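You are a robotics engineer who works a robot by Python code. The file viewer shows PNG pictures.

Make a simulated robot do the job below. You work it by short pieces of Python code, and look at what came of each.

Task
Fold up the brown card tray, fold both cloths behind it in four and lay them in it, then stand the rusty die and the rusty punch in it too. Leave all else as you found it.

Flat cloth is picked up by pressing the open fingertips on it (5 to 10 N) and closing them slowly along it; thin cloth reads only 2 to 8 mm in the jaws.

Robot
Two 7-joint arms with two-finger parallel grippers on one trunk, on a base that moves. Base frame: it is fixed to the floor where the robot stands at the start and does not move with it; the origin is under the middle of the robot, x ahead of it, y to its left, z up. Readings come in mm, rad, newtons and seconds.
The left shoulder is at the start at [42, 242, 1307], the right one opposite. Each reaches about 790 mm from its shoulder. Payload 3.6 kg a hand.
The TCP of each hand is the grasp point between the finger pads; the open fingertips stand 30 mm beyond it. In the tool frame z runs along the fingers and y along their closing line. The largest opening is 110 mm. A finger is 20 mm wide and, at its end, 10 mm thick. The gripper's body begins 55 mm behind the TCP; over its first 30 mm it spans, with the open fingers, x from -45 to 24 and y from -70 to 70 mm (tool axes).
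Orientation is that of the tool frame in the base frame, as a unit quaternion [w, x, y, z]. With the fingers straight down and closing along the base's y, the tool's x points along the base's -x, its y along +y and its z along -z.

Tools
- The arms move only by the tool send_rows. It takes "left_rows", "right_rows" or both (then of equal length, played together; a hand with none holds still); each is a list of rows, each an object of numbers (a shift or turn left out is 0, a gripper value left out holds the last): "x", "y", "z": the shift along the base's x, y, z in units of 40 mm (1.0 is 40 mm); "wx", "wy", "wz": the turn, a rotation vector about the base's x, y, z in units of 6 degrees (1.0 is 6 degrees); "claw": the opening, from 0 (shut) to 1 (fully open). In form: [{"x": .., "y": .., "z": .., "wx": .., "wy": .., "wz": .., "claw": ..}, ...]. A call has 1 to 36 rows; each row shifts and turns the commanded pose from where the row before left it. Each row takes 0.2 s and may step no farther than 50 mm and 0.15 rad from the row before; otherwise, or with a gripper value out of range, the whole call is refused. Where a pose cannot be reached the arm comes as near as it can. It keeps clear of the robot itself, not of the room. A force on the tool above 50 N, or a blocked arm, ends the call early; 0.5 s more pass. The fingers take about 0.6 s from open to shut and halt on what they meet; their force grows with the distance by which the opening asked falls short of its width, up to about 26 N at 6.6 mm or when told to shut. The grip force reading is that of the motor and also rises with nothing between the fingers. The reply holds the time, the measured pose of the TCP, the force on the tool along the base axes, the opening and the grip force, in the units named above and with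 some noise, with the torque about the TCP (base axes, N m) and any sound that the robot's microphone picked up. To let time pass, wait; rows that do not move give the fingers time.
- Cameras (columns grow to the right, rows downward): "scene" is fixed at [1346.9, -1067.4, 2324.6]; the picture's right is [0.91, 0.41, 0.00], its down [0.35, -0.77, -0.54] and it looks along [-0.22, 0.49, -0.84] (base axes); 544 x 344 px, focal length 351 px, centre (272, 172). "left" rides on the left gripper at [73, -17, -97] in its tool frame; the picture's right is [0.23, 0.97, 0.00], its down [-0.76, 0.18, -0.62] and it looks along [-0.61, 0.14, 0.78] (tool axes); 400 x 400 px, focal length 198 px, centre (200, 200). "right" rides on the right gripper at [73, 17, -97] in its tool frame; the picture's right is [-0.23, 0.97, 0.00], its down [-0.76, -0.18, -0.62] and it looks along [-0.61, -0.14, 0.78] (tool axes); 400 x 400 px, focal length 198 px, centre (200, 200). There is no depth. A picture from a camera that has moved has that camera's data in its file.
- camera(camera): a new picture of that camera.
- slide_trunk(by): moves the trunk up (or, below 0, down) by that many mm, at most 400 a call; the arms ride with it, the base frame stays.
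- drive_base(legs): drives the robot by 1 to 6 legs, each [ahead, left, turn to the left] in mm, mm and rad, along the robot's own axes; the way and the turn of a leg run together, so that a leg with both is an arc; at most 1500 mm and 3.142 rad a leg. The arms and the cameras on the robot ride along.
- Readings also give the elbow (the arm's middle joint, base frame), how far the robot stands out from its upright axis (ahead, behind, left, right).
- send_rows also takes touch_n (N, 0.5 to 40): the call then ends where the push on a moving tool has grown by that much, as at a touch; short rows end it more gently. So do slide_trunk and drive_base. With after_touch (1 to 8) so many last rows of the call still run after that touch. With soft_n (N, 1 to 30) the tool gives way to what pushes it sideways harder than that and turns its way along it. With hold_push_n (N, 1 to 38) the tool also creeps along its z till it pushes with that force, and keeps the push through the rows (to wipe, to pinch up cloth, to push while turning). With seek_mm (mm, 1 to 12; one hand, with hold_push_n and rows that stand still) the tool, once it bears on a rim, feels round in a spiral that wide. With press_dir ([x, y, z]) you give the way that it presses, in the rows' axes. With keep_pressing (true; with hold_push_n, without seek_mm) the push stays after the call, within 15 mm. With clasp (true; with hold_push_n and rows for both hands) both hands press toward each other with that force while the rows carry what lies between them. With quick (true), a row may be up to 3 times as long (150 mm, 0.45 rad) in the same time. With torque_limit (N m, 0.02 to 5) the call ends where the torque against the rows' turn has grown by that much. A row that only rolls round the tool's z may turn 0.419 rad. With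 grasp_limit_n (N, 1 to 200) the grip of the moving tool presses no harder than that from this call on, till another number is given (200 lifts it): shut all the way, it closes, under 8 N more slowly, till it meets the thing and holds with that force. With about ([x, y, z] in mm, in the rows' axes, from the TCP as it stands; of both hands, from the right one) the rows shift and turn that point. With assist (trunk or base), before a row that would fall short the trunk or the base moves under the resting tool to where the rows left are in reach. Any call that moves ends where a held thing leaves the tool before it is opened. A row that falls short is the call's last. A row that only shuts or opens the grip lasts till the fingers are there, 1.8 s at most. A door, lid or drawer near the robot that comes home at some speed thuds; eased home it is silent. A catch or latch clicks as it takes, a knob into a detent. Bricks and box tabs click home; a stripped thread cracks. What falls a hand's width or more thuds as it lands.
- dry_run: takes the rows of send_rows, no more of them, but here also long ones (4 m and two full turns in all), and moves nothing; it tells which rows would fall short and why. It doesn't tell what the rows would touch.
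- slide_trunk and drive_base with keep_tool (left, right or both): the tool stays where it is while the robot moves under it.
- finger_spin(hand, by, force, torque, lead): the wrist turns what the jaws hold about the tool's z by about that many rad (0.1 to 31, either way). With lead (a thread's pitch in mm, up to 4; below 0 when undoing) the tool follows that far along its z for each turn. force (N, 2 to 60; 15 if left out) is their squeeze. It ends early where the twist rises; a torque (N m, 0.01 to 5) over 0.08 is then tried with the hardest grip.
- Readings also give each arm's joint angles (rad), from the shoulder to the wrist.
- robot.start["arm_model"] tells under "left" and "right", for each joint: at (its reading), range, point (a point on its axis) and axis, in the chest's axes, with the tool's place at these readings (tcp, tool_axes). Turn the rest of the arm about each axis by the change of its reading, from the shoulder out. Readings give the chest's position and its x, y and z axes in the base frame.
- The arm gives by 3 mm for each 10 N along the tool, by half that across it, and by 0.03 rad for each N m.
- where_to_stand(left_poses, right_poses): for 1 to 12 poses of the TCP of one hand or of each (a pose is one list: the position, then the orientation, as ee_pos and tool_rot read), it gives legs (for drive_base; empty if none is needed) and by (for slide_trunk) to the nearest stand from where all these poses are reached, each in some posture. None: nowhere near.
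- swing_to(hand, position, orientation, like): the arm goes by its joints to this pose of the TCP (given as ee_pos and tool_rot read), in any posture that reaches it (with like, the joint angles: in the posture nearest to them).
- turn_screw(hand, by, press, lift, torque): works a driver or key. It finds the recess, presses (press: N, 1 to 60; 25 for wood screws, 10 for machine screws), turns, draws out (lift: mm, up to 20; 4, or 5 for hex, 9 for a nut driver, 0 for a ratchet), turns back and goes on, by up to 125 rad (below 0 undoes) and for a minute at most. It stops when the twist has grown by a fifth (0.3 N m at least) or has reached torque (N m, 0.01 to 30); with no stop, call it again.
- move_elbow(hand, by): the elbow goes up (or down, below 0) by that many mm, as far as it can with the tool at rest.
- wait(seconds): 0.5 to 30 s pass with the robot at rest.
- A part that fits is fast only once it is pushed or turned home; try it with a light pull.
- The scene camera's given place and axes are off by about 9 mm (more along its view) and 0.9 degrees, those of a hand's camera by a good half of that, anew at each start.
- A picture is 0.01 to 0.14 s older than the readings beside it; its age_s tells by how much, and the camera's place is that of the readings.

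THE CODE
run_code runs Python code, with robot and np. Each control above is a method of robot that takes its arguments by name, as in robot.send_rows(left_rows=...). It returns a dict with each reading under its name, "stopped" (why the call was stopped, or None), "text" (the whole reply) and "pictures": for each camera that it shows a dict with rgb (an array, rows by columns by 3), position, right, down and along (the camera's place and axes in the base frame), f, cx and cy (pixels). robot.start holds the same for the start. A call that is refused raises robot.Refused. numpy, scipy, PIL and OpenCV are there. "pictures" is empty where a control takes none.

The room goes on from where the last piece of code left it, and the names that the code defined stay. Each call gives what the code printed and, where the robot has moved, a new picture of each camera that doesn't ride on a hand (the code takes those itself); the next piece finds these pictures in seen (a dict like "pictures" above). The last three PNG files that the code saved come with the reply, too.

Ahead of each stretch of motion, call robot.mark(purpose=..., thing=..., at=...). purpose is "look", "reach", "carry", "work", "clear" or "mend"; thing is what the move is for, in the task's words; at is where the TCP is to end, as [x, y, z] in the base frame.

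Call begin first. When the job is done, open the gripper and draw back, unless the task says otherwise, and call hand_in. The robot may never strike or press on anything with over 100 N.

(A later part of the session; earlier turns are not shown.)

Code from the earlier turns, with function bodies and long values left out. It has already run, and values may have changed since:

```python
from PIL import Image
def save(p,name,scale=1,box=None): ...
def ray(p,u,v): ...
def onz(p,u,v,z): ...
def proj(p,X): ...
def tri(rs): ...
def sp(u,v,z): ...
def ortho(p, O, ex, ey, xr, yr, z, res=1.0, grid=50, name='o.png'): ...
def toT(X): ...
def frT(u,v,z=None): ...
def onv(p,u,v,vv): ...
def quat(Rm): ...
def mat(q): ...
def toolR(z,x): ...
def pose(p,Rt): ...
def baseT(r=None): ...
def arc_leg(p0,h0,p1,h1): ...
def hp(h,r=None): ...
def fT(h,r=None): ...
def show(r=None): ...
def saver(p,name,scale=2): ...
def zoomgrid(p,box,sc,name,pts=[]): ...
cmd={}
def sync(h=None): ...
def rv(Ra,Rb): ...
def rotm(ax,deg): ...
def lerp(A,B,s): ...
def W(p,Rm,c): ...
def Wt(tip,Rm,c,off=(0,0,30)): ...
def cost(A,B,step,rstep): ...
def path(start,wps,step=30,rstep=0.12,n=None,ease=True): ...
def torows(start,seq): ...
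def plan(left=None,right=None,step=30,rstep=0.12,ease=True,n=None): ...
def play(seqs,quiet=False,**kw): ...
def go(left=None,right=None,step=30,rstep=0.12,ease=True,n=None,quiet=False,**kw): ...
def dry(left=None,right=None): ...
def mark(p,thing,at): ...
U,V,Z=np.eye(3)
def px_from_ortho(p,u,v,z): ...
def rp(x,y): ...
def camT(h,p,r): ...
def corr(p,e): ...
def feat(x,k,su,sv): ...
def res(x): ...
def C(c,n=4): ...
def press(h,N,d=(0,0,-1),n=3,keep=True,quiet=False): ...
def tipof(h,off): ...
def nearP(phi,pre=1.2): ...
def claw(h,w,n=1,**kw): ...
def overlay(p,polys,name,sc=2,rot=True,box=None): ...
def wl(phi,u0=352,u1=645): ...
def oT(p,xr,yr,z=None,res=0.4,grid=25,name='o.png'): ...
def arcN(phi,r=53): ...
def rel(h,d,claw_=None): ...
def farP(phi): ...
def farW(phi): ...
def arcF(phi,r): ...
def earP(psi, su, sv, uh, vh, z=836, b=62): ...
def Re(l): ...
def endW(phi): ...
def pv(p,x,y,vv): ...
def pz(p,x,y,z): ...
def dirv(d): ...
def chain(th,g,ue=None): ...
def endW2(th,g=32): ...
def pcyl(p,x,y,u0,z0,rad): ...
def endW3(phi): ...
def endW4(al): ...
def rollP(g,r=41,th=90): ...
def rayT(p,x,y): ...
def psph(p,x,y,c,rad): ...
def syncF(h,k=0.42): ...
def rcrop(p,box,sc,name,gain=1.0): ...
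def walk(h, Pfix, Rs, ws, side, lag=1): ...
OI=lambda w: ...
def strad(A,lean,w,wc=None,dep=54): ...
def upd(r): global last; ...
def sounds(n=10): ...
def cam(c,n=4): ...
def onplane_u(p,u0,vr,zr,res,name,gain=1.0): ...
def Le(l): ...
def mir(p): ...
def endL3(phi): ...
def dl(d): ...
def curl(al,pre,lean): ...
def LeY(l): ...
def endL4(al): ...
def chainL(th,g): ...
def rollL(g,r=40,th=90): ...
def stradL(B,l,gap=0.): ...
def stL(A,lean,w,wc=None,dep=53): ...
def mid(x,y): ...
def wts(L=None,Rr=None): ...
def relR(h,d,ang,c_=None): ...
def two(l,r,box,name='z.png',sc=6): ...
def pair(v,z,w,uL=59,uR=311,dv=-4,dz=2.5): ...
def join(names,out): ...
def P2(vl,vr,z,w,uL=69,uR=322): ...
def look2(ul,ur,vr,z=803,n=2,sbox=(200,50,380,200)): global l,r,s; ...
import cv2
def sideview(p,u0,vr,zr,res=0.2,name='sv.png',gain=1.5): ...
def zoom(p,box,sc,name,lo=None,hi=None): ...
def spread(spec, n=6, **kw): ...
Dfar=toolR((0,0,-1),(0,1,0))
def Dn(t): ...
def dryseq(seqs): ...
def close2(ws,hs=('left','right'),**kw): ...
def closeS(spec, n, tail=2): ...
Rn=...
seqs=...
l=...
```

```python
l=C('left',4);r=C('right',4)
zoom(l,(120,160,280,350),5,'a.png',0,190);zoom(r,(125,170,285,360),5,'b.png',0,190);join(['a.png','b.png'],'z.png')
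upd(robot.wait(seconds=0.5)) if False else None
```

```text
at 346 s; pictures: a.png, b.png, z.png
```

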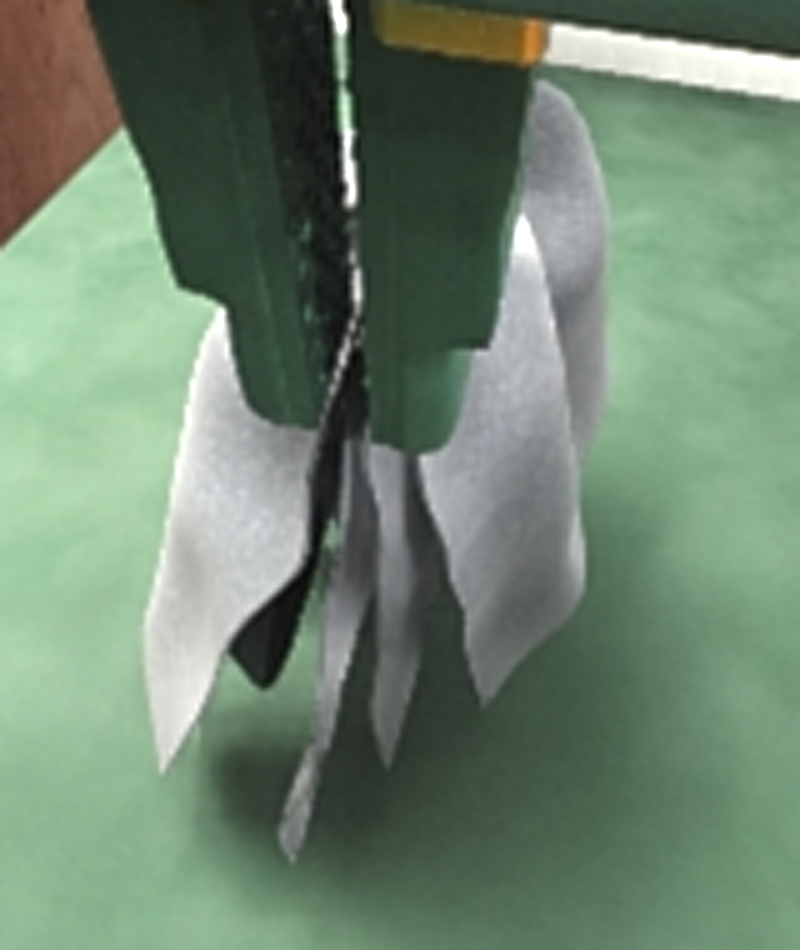

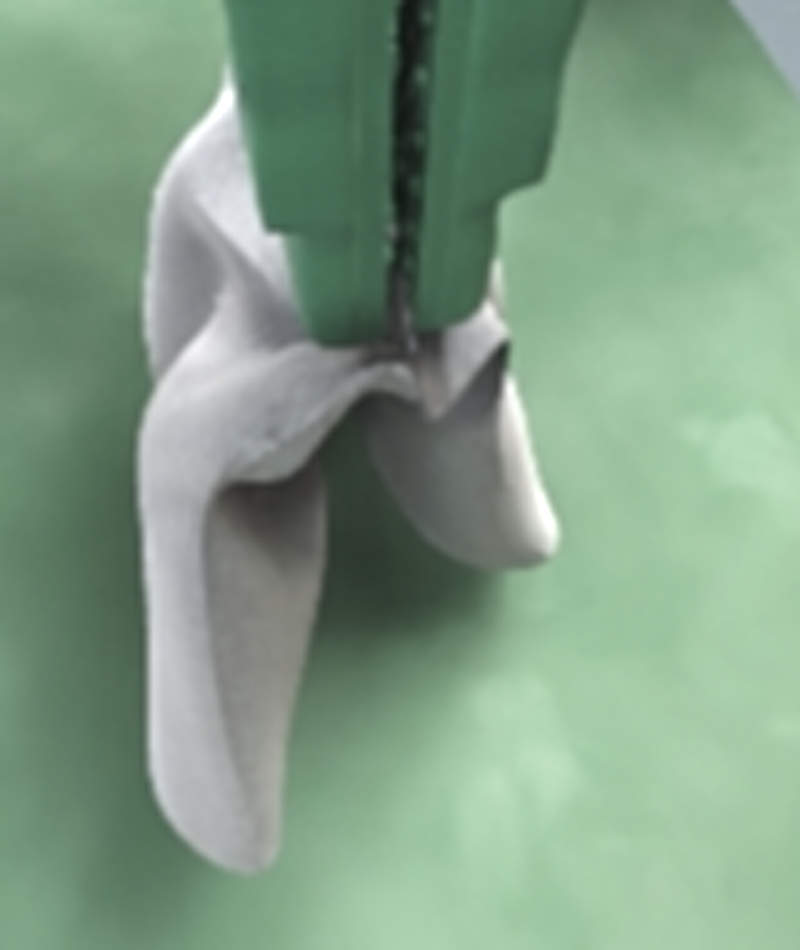

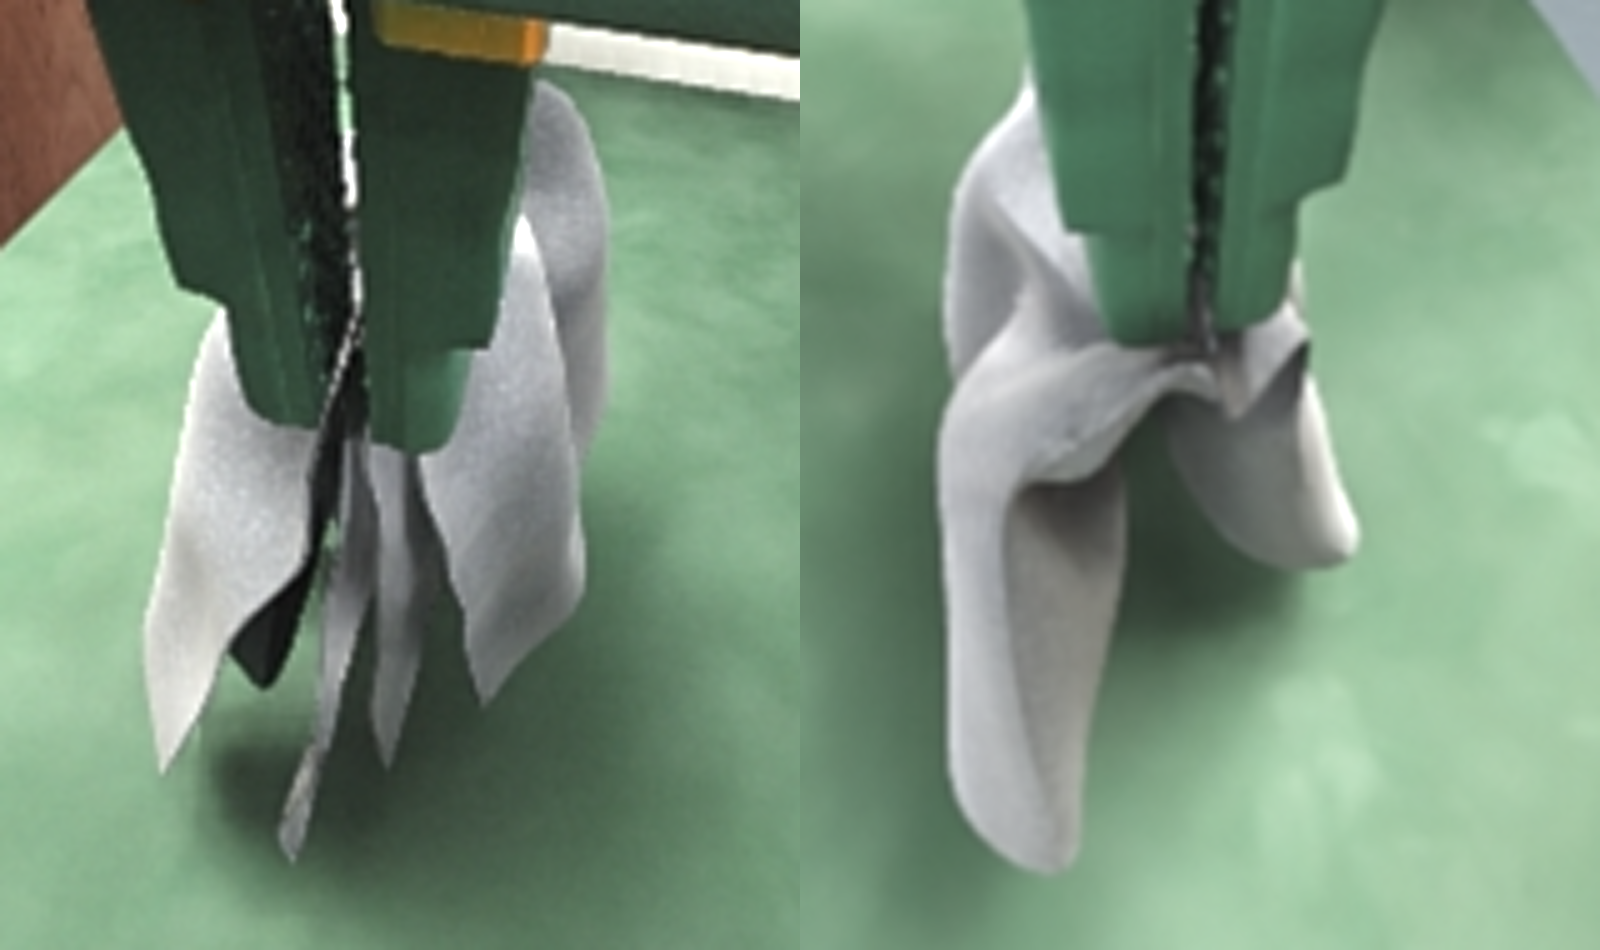

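```python
Rn=Dn(12);Rf=rotm(U,-3)@Dfar
seqs=plan(left=[Wt((255,285,1035),Rn,0)],right=[Wt((253,377,1036),Rf,0)],step=18)
if dryseq(seqs):
    mark('carry','grey cloth',(255,279,1064))
    play(seqs)
    l=C('left',2);r=C('right',2)
    zoom(l,(120,160,280,350),5,'a.png',0,190);zoom(r,(125,170,285,360),5,'b.png',0,190);join(['a.png','b.png'],'z.png')
```

```text
7 every row is in reach
t 348.9 stopped None base [ 293. -166.] 94.8 chest [ 290. -120. 1208.]
  left tcp [ 253.9  278.6 1064.6] tip [ 254.1  284.7 1035.2] z [ 0.    0.2  -0.98] x [-0.   -0.98 -0.2 ] F [-0.5  1.1 -0.1] w 2.5 gf 26.3
  right tcp [ 253.   378.4 1065.5] tip [ 253.   376.6 1035.5] z [-0.   -0.06 -1.  ] x [-0.    1.   -0.06] F [-0.  -1.3 -0.4] w 2.3 gf 25.9
  > left joints allow a turn about the tool's z of: [3.84, -1.92]
  > right joints allow a turn about the tool's z of: [4.712, -2.094]
   err left [-1.1 -0.2  0.3] [-0.3 -0.2 -0.3]
   err right [-0.  -0.2 -0.5] [-0.3  0.   0. ]
at 349 s; pictures: scene, a.png, b.png, z.png
```

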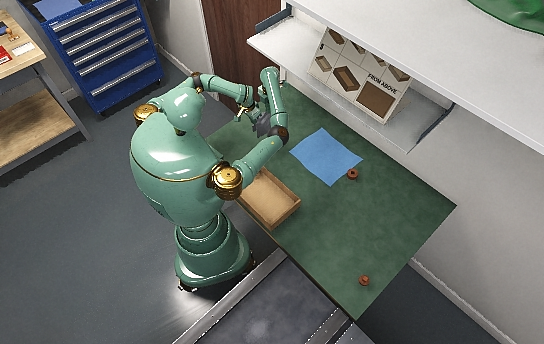

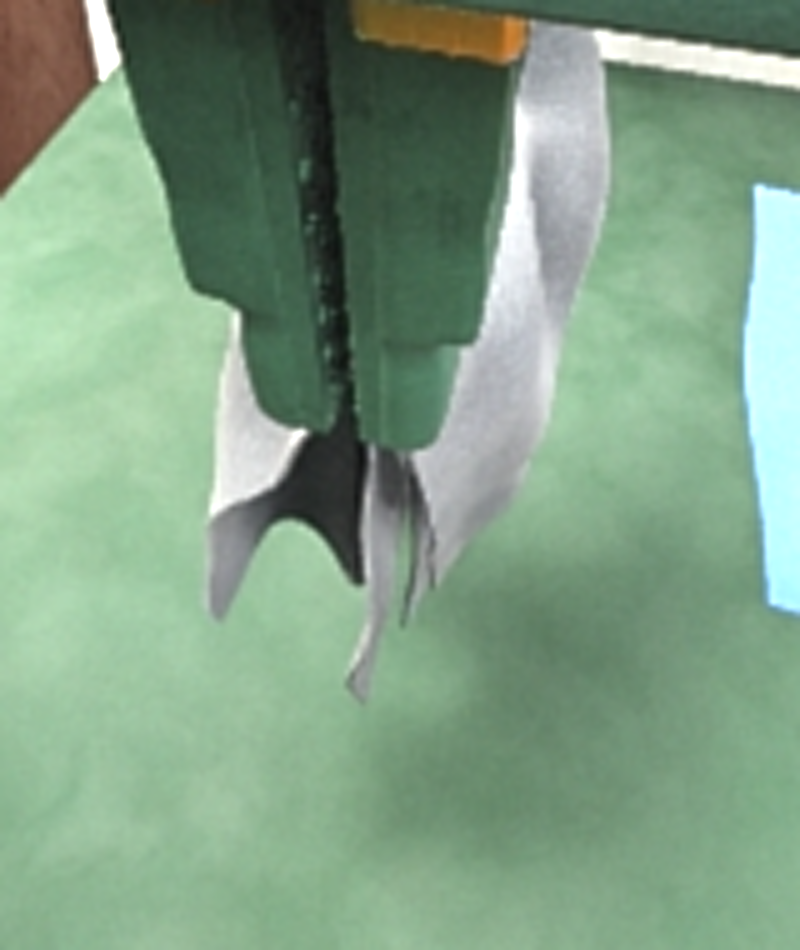

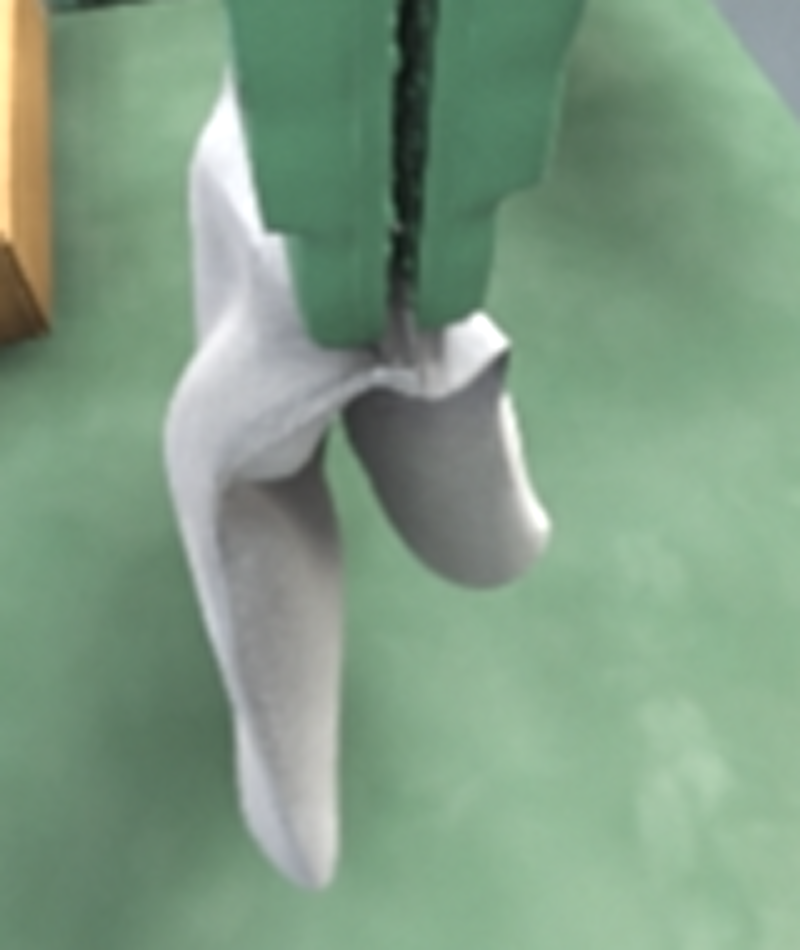

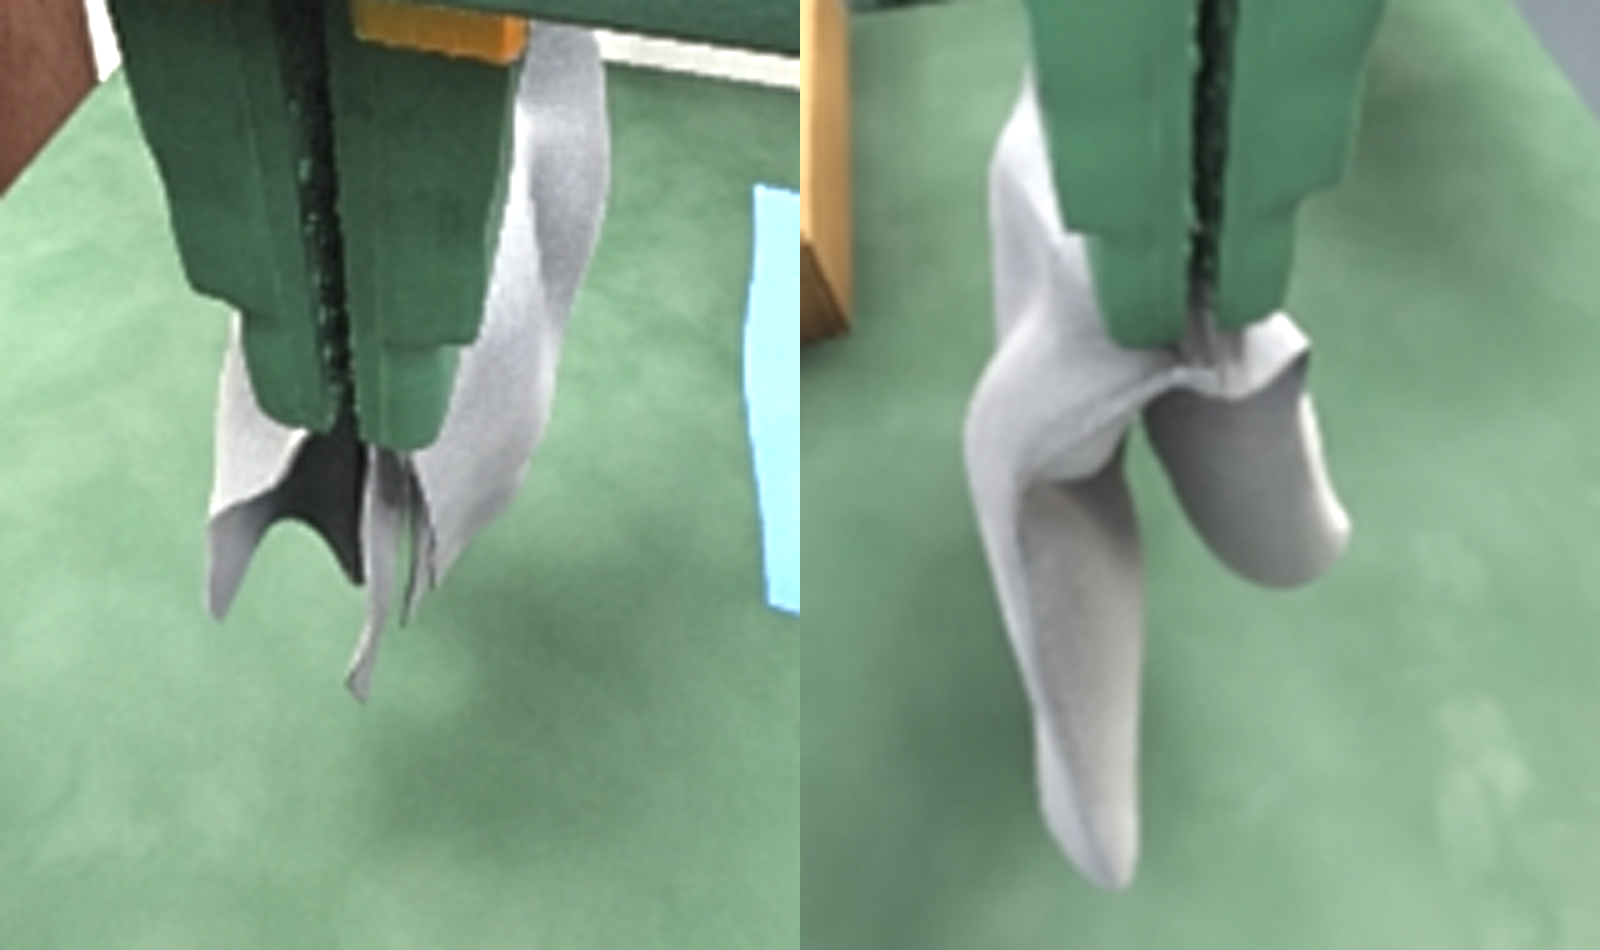

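```python
p0,h0=baseT()
leg=arc_leg(p0,h0,(398,-388),h0);print(leg)
mark('carry','grey cloth',(359,57,1064))
upd(robot.drive_base(legs=[leg]));sync();show()
l=C('left',1);r=C('right',1);s=C('scene',3)
saver(l,'l.png',1.5);saver(r,'r.png',1.5);join(['l.png','r.png'],'lr.png')
save(s,'s.png',8,(200,120,320,240));Image.open('lr.png').save('lr.png')
```

```text
[-230.2885642935479, -85.63107108703531, 0.0]
t 351.7 stopped None base [ 396. -391.] 94.9 chest [ 393. -343. 1208.]
  left tcp [ 357.7   56.7 1064.1] tip [ 357.9   62.8 1034.7] z [ 0.01  0.2  -0.98] x [-0.01 -0.98 -0.2 ] F [-0.2  1.3 -0.2] w 2.5 gf 25.9
  right tcp [ 357.1  156.6 1065.3] tip [ 357.1  154.9 1035.3] z [-0.   -0.06 -1.  ] x [ 0.    1.   -0.06] F [ 0.3 -1.4 -0.1] w 2.3 gf 25.8
at 352 s; pictures: scene, r.png, s.png, lr.png
```

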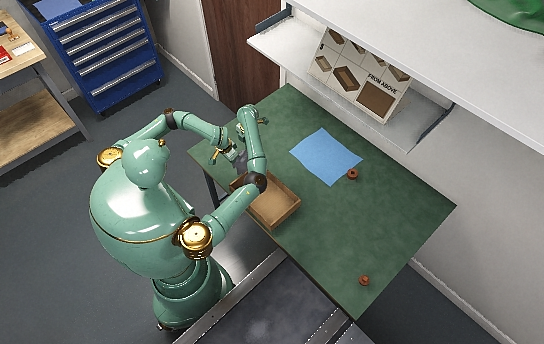

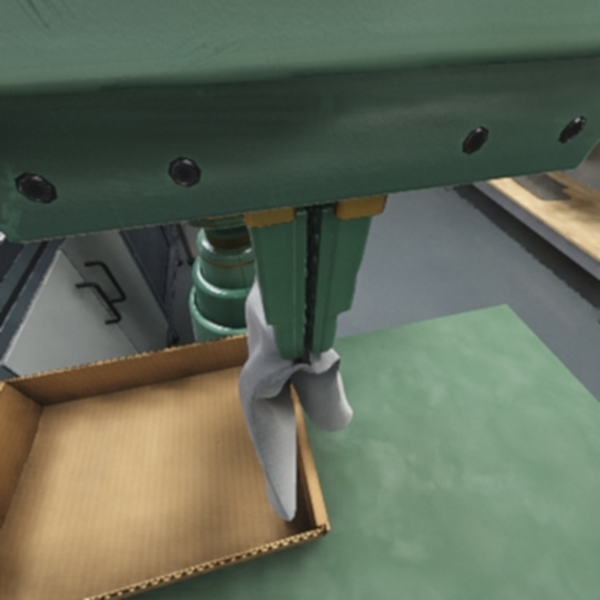

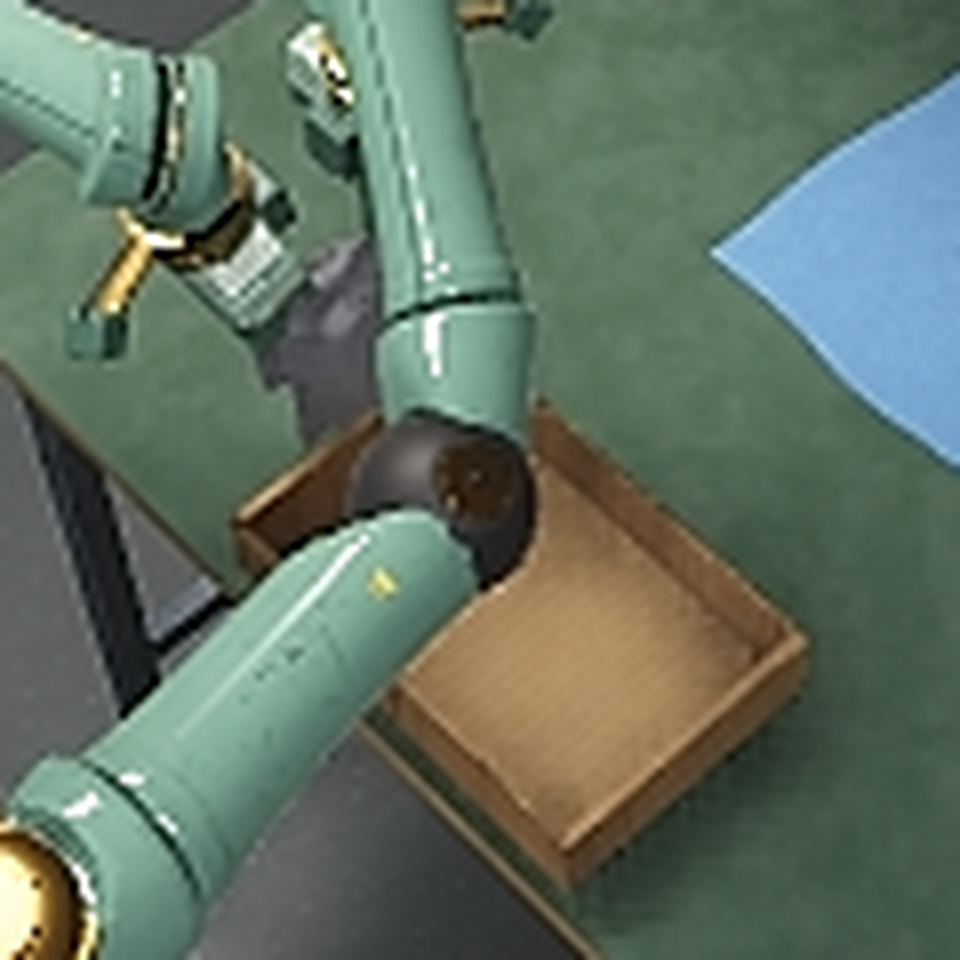

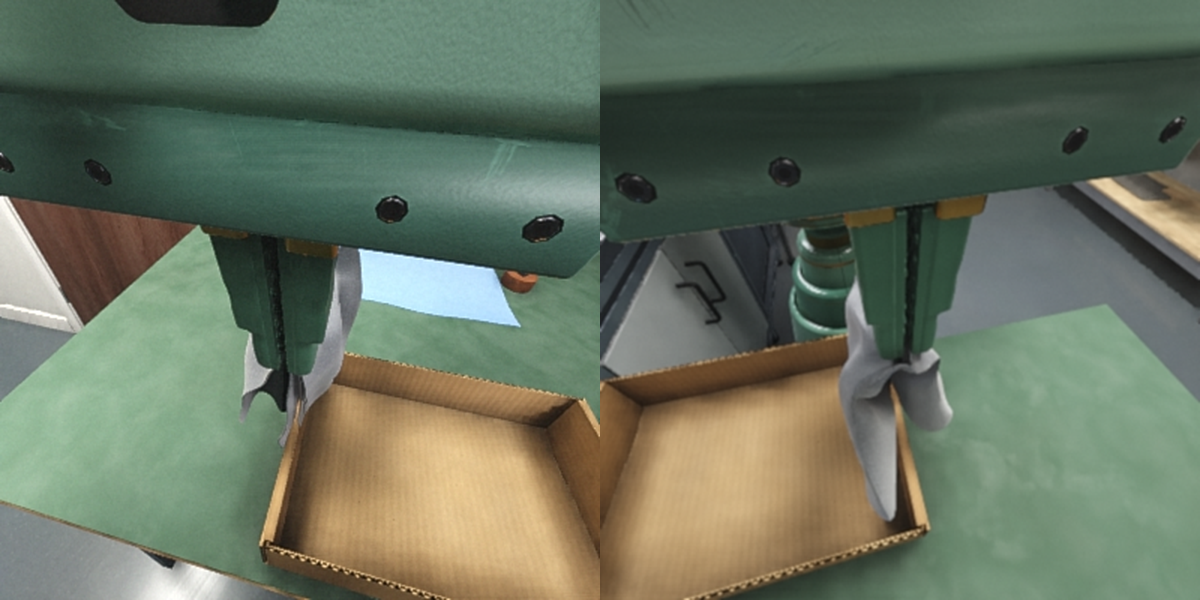

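```python
l=C('left',3);r=C('right',3)
oT(l,(300,700),(-20,250),z=868,res=0.5,name='a.png');oT(r,(300,700),(-20,250),z=868,res=0.5,name='b.png')
k=2/1.5
for z in (890,905,920):
    print(z,'far R',pz(r,290*k,520*k,z),'far L',pz(r,338*k,430*k,z),'near:',[pz(l,x*k,y*k,z)[:2] for x,y in [(243,422),(284,447),(300,425),(307,412)]])
```

```text
890 far R [377.7 205.1 890. ] far L [325.4 154.7 890. ] near: [array([310.8,  97.5]), array([351.1,  85. ]), array([360. , 106.5]), array([363.6, 120. ])]
905 far R [377.5 206.5 905. ] far L [328.1 159.  905. ] near: [array([314.7,  90.3]), array([352.6,  78.5]), array([361. ,  98.8]), array([364.3, 111.4])]
920 far R [377.2 207.9 920. ] far L [330.9 163.2 920. ] near: [array([318.7,  83.1]), array([354.1,  72.1]), array([362.,  91.]), array([365.1, 102.9])]
at 353 s; pictures: a.png, b.png
```

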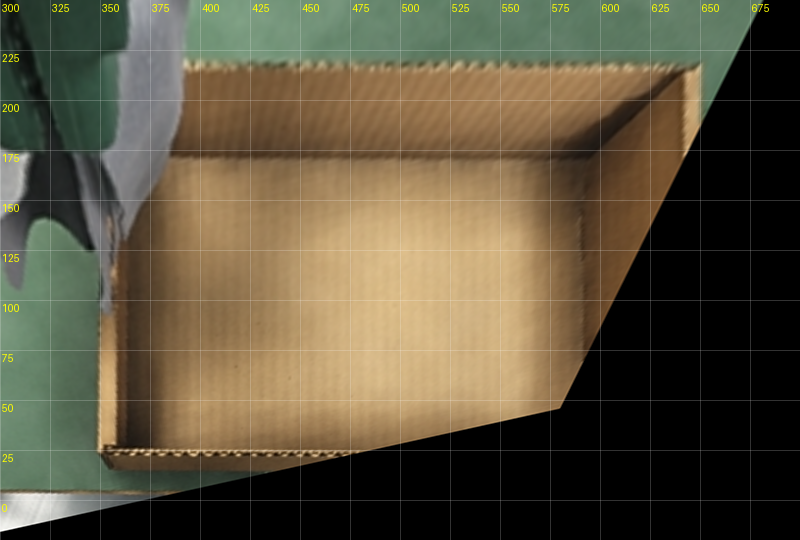

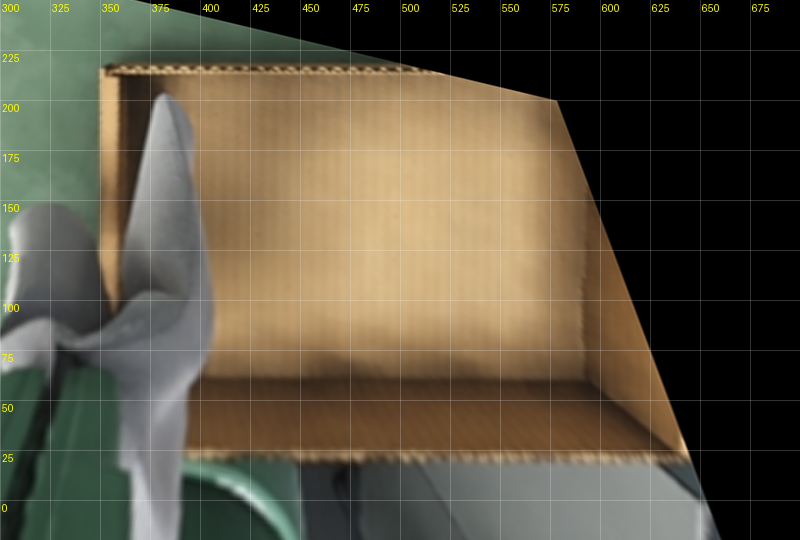

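```python
def PP(u,v,z,sep=90.5,w=0): return Wt((u,v,z),Rn,w),Wt((u-1,v+sep,z+0.5),Rf,w)
pts=[PP(480,56,1034),PP(570,52,1015),PP(585,52,960),PP(572,52,938),PP(530,54,922),PP(495,58,898)]
seqs=plan(left=[p[0] for p in pts],right=[p[1] for p in pts],step=20)
if dryseq(seqs):
    mark('carry','grey cloth',(392,64,842))
    play(seqs)
    l=C('left',2);r=C('right',2)
    saver(l,'l.png',2);saver(r,'r.png',2)
    A=Image.open('l.png').crop((100,250,800,800));B=Image.open('r.png').crop((0,250,700,800))
    im=Image.new('RGB',(1400,550));im.paste(A,(0,0));im.paste(B,(700,0));im.save('lr.png')
    oT(l,(340,660),(10,230),z=806,res=0.45,name='a.png');oT(r,(340,660),(10,230),z=806,res=0.45,name='b.png');join(['a.png','b.png'],'o.png')
    Image.open('lr.png').save('lr.png')
```

```text
21 left hand would fall short: row 12, 13, 14 (row 12: joint 2 at its end (1 is at the shoulder); short by 14.0 mm and 0.0 rad; another posture of the arm reaches the last pose; with assist the robot looks for a place from which the rows are in reach)
at 353 s; pictures: scene
```

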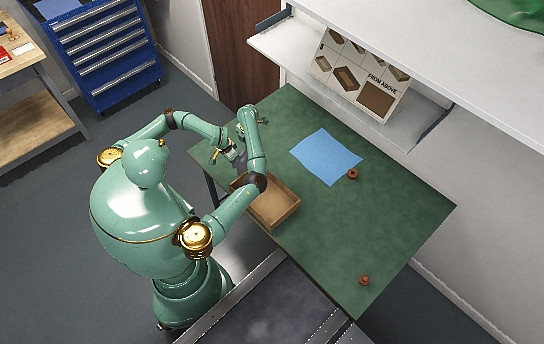

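```python
def tray_look(z=806):
    global l,r
    l=C('left',2);r=C('right',2)
    saver(l,'l.png',2);saver(r,'r.png',2)
    A=Image.open('l.png').crop((100,250,800,800));B=Image.open('r.png').crop((0,250,700,800))
    im=Image.new('RGB',(1400,550));im.paste(A,(0,0));im.paste(B,(700,0));im.save('lr.png')
    oT(l,(340,660),(10,230),z=z,res=0.45,name='a.png');oT(r,(340,660),(10,230),z=z,res=0.45,name='b.png');join(['a.png','b.png'],'o.png')
    save(C('scene',3),'s.png',8,(210,130,320,240));Image.open('o.png').save('o.png');Image.open('lr.png').save('lr.png')
for um in (562,555,548,540):
    pts=[PP(470,56,1034),PP(um-10,53,1012),PP(um,53,960),PP(um-8,53,938),PP(um-42,55,921),PP(485,58,896)]
    seqs=plan(left=[p[0] for p in pts],right=[p[1] for p in pts],step=20)
    if dryseq(seqs):
        print(um)
        mark('carry','grey cloth',(392,64,842))
        play(seqs);tray_look();break
```

```text
20 every row is in reach
562
t 357.7 stopped None base [ 396. -391.] 94.9 chest [ 393. -343. 1208.]
  left tcp [486.4  50.4 925.4] tip [486.2  56.6 896.1] z [-0.01  0.21 -0.98] x [ 0.   -0.98 -0.21] F [-0.5  0.3  0.1] w 2.5 gf 26.8
  right tcp [483.9 149.  927.3] tip [483.9 147.5 897.3] z [ 0.   -0.05 -1.  ] x [-0.    1.   -0.05] F [-0.1 -0.9 -0.1] w 2.3 gf 26.0
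  > left joints allow a turn about the tool's z of: [5.061, -0.873]
  > right joints allow a turn about the tool's z of: [4.538, -1.745]
   err left [ 1.4 -1.4  0.1] [0.  0.4 0.2]
   err right [-0.1 -1.1  0.8] [ 0.2 -0.1  0.2]
at 358 s; pictures: scene, s.png, o.png, lr.png
```

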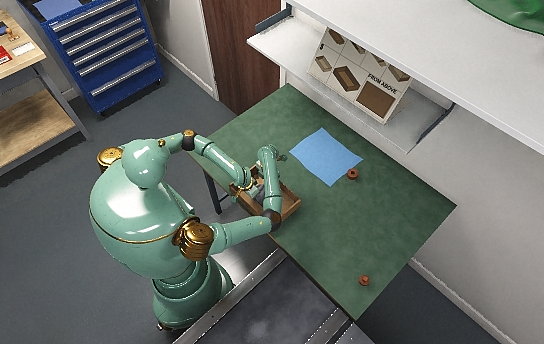

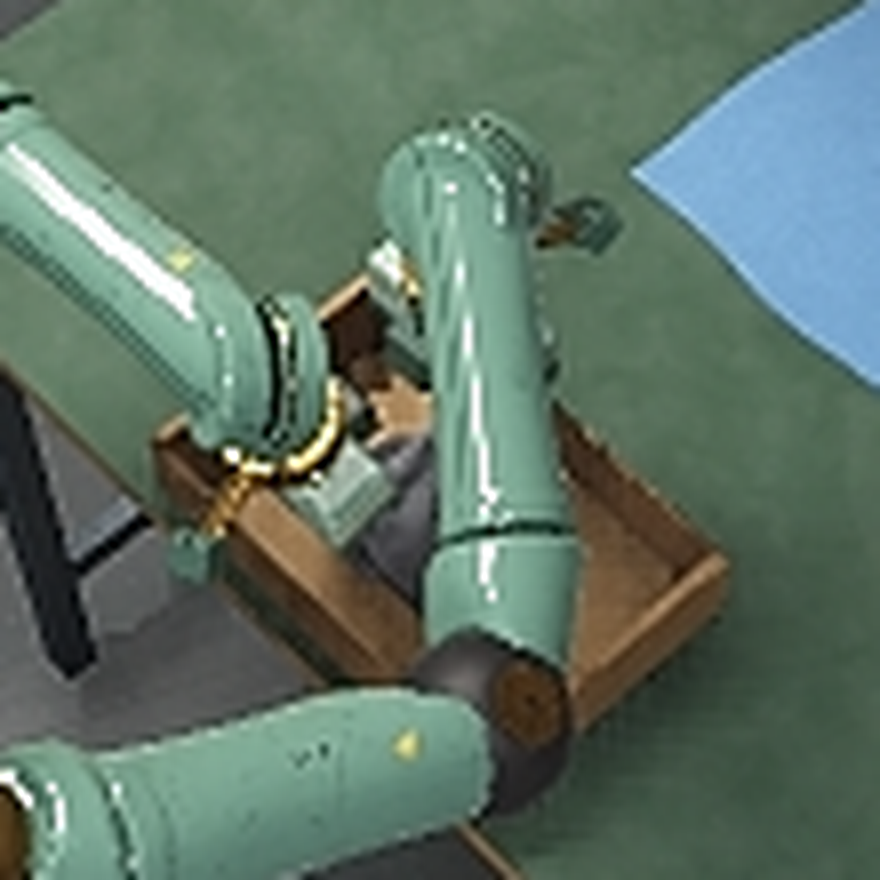

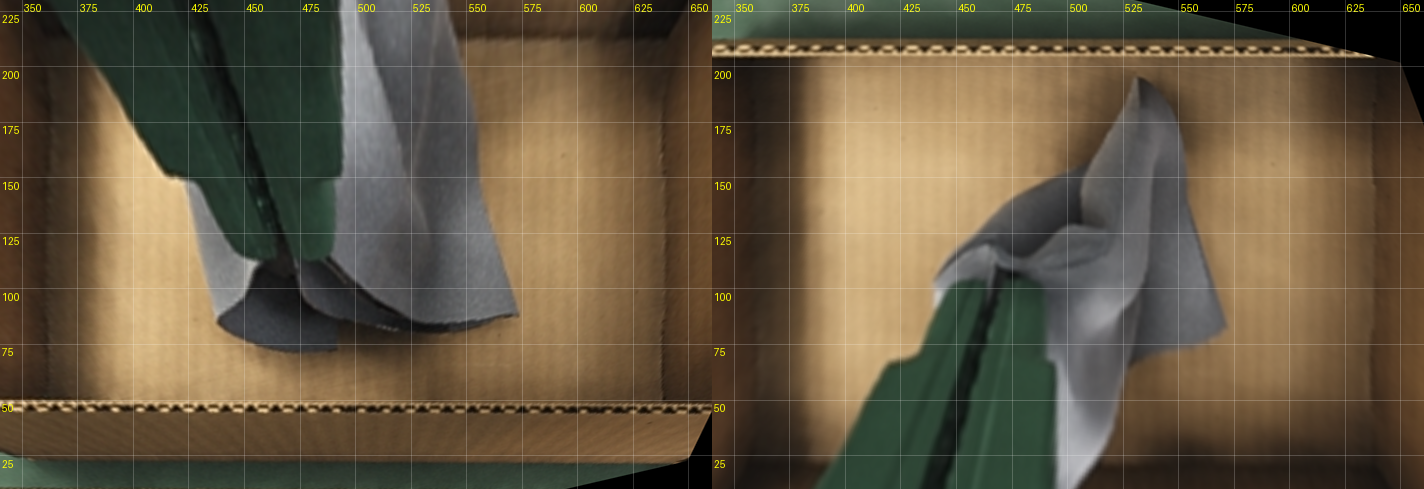

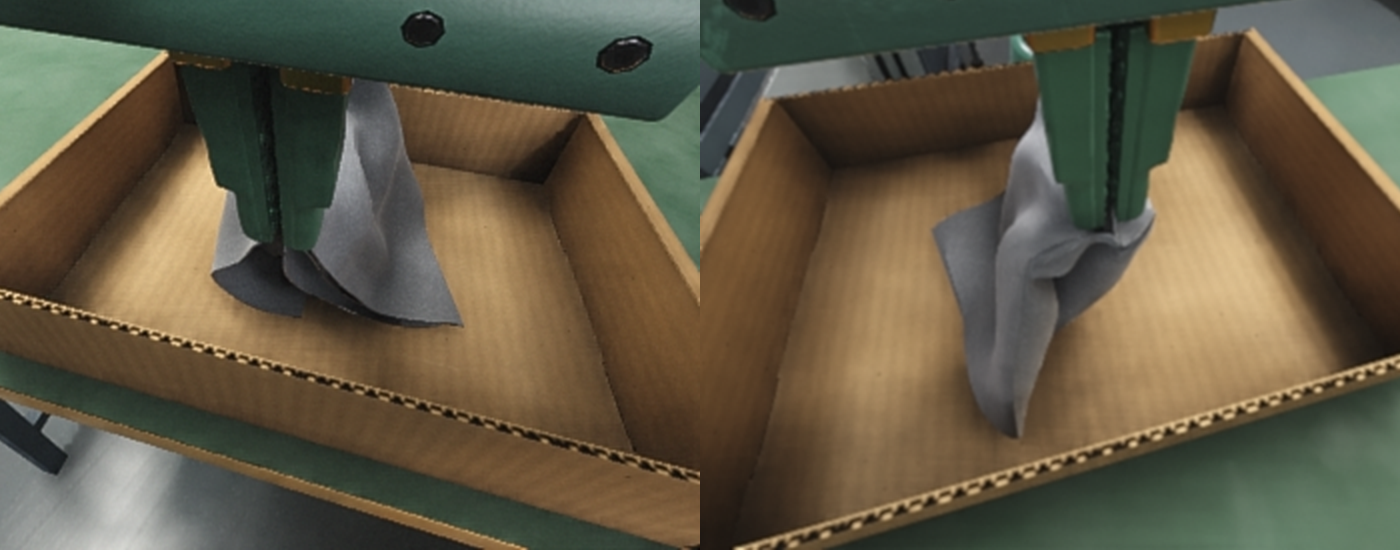

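```python
pts=[PP(445,68,868),PP(405,76,836),PP(384,78,820)]
seqs=plan(left=[p[0] for p in pts],right=[p[1] for p in pts],step=14)
if dryseq(seqs):
    mark('carry','grey cloth',(384,72,849))
    play(seqs);tray_look()
```

```text
11 every row is in reach
t 360.3 stopped None base [ 396. -391.] 94.9 chest [ 393. -343. 1208.]
  left tcp [384.1  70.3 850.2] tip [384.   76.6 820.9] z [-0.    0.21 -0.98] x [ 0.   -0.98 -0.21] F [-0.5  0.6  0.3] w 2.5 gf 25.9
  right tcp [383.2 169.6 852.8] tip [383.2 168.2 822.8] z [ 0.   -0.05 -1.  ] x [-0.    1.   -0.05] F [ 1.  -0.8  3.1] w 2.5 gf 25.9
  > left joints allow a turn about the tool's z of: [4.887, -1.047]
  > right joints allow a turn about the tool's z of: [4.712, -1.222]
   err left [ 0.1 -1.5  0.9] [0.2 0.2 0.2]
   err right [ 0.2 -0.4  2.3] [ 0.2 -0.1  0.2]
at 360 s; pictures: scene, s.png, o.png, lr.png
```

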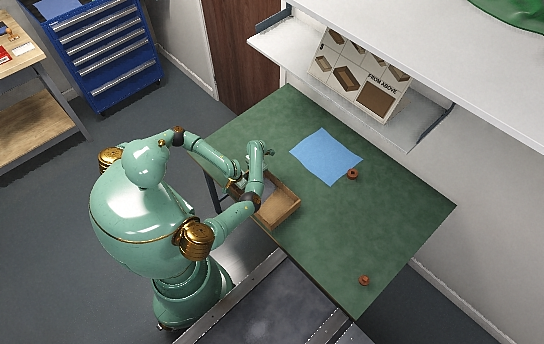

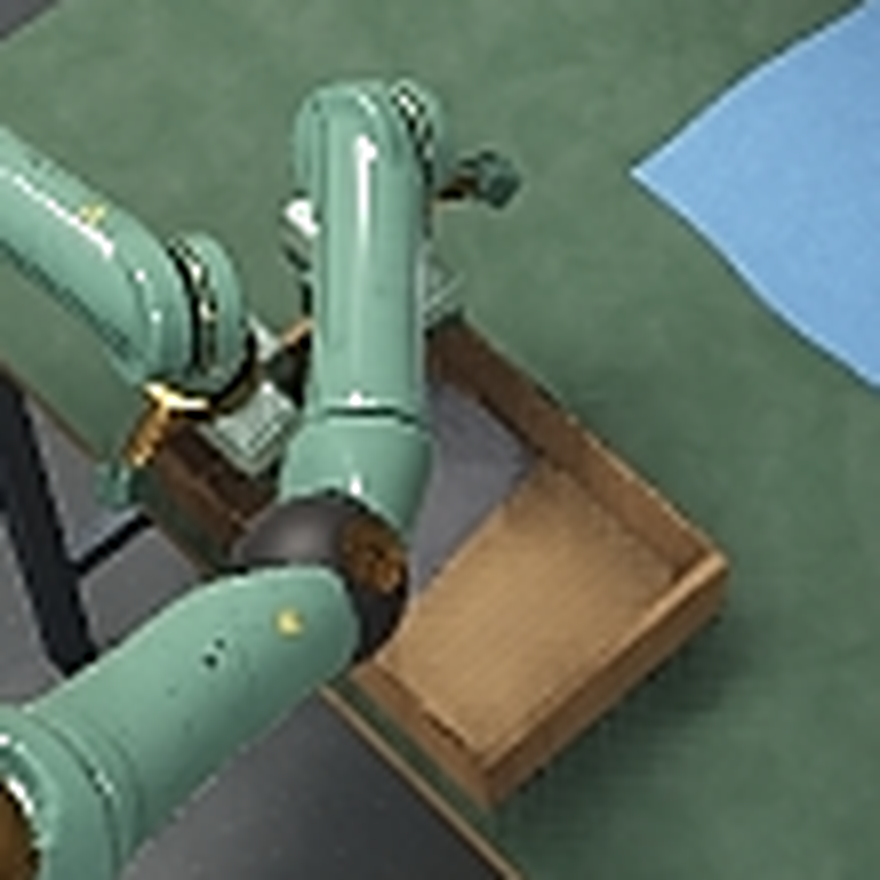

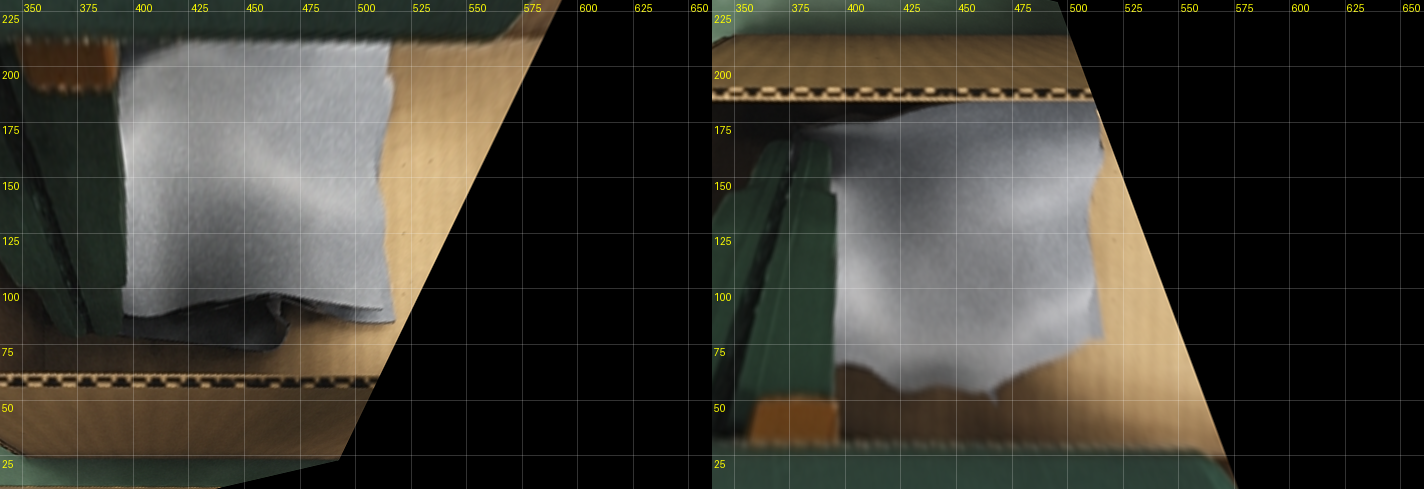

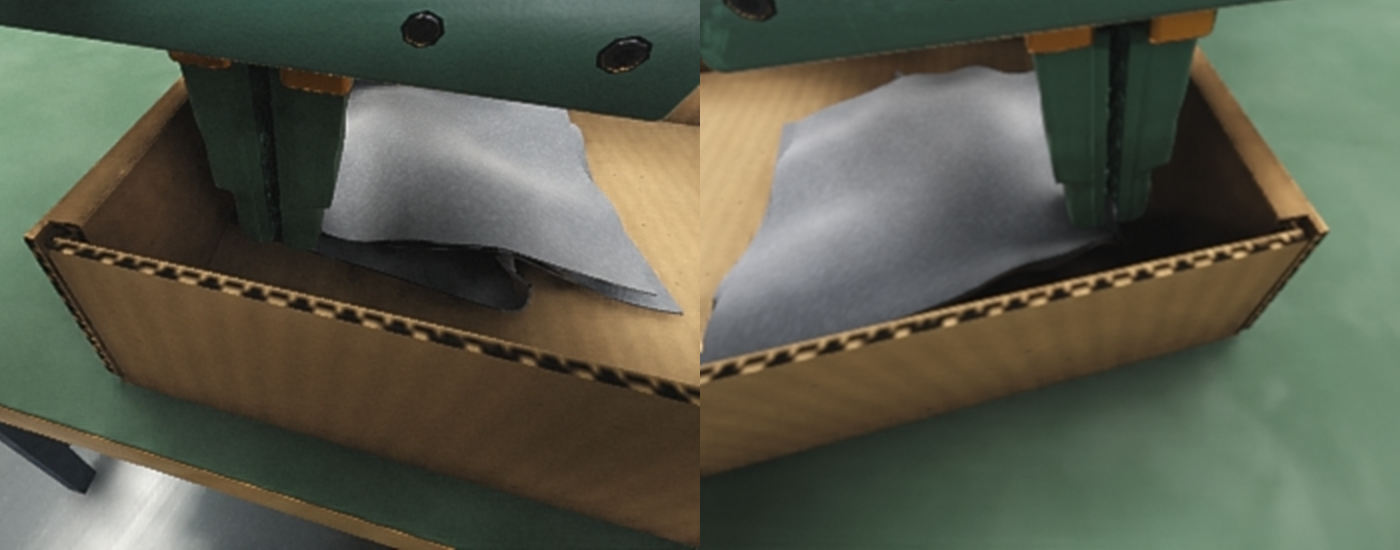

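```python
l=C('left',12);r=C('right',12)
def zoomg(p,box,sc,name,g=0.6,hi=200):
    A=np.asarray(p['rgb']).astype(np.float32)[::-1,::-1][box[1]:box[3],box[0]:box[2]]
    A=cv2.resize(A,None,fx=sc,fy=sc,interpolation=cv2.INTER_CUBIC)
    Image.fromarray((np.clip(A/hi,0,1)**g*255).astype(np.uint8)).save(name)
zoomg(l,(150,190,400,310),5,'a.png',0.55,170);zoomg(r,(0,140,260,320),4,'b.png',0.55,200)
```

```text
at 360 s; pictures: a.png, b.png
```

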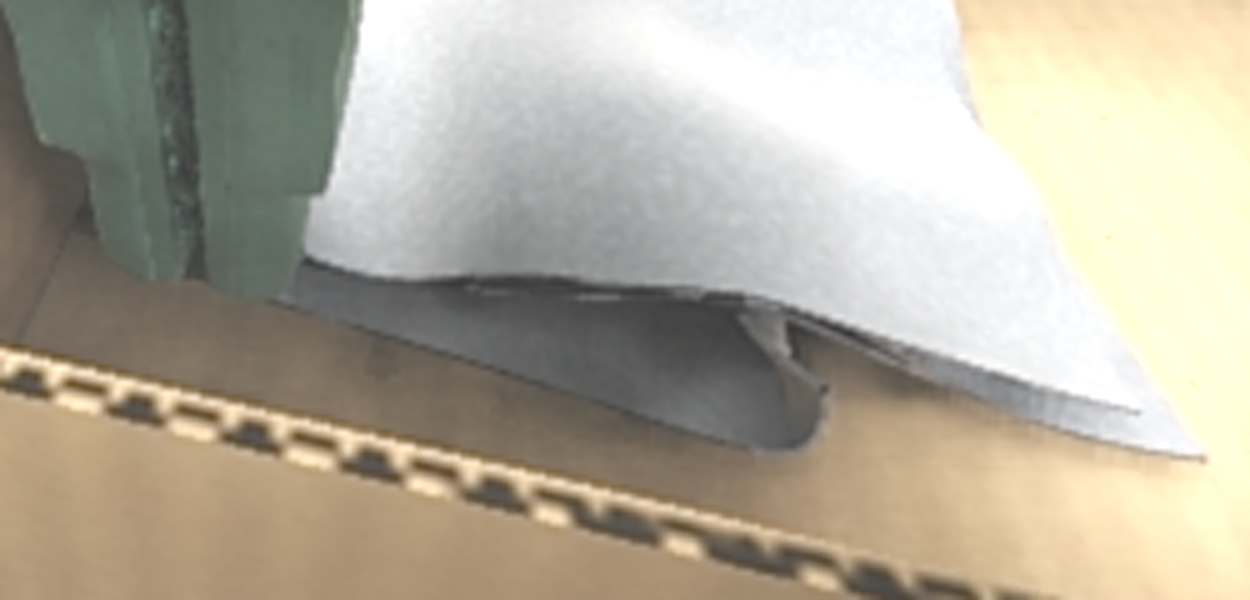

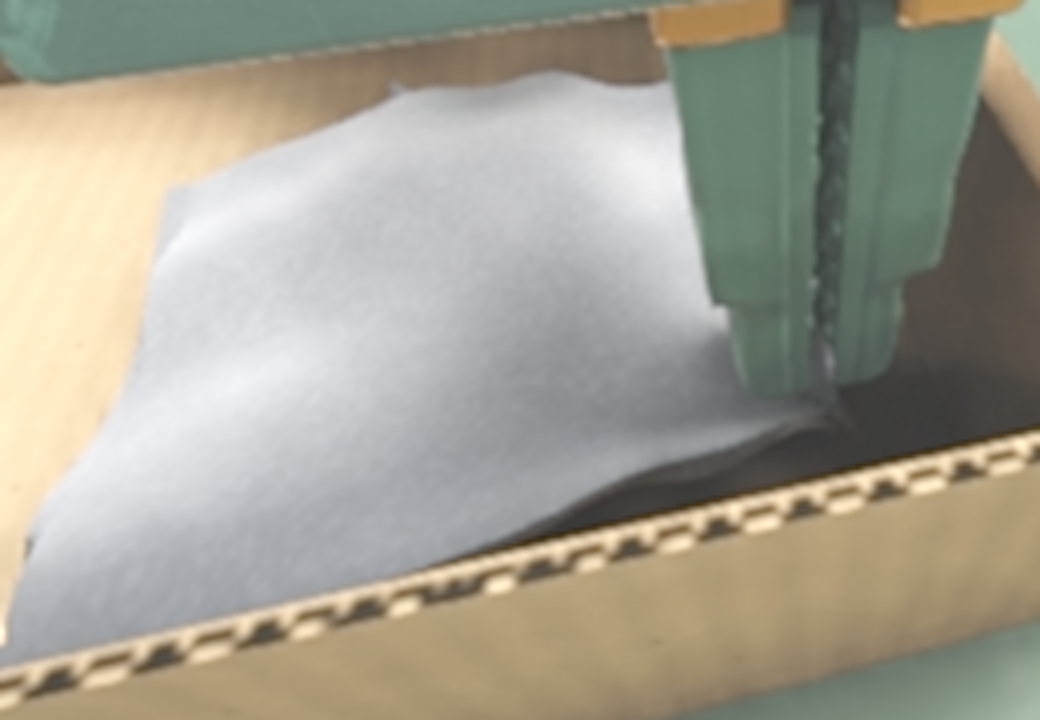

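```python
pts=[PP(400,72,850),PP(412,62,910),PP(404,58,964)]
seqs=plan(left=[p[0] for p in pts],right=[p[1] for p in pts],step=18)
if dryseq(seqs):
    mark('mend','grey cloth',(404,52,993))
    play(seqs);tray_look()
```

```text
10 every row is in reach
t 362.7 stopped None base [ 396. -391.] 94.9 chest [ 393. -343. 1208.]
  left tcp [404.6  50.7 994.1] tip [404.4  57.  964.8] z [-0.    0.21 -0.98] x [ 0.   -0.98 -0.21] F [-0.7  0.3 -0.3] w 2.5 gf 25.7
  right tcp [403.7 149.9 995.9] tip [403.8 148.3 965.9] z [ 0.   -0.05 -1.  ] x [ 0.    1.   -0.05] F [ 0.3 -1.  -0.2] w 2.3 gf 26.3
  > left joints allow a turn about the tool's z of: [3.84, -0.873]
  > right joints allow a turn about the tool's z of: [4.887, -2.094]
   err left [ 0.6 -1.1  0.8] [0.2 0.3 0.1]
   err right [ 0.7 -0.2  1.4] [-0.  -0.2  0. ]
at 365 s; pictures: scene, s.png, o.png, lr.png
```

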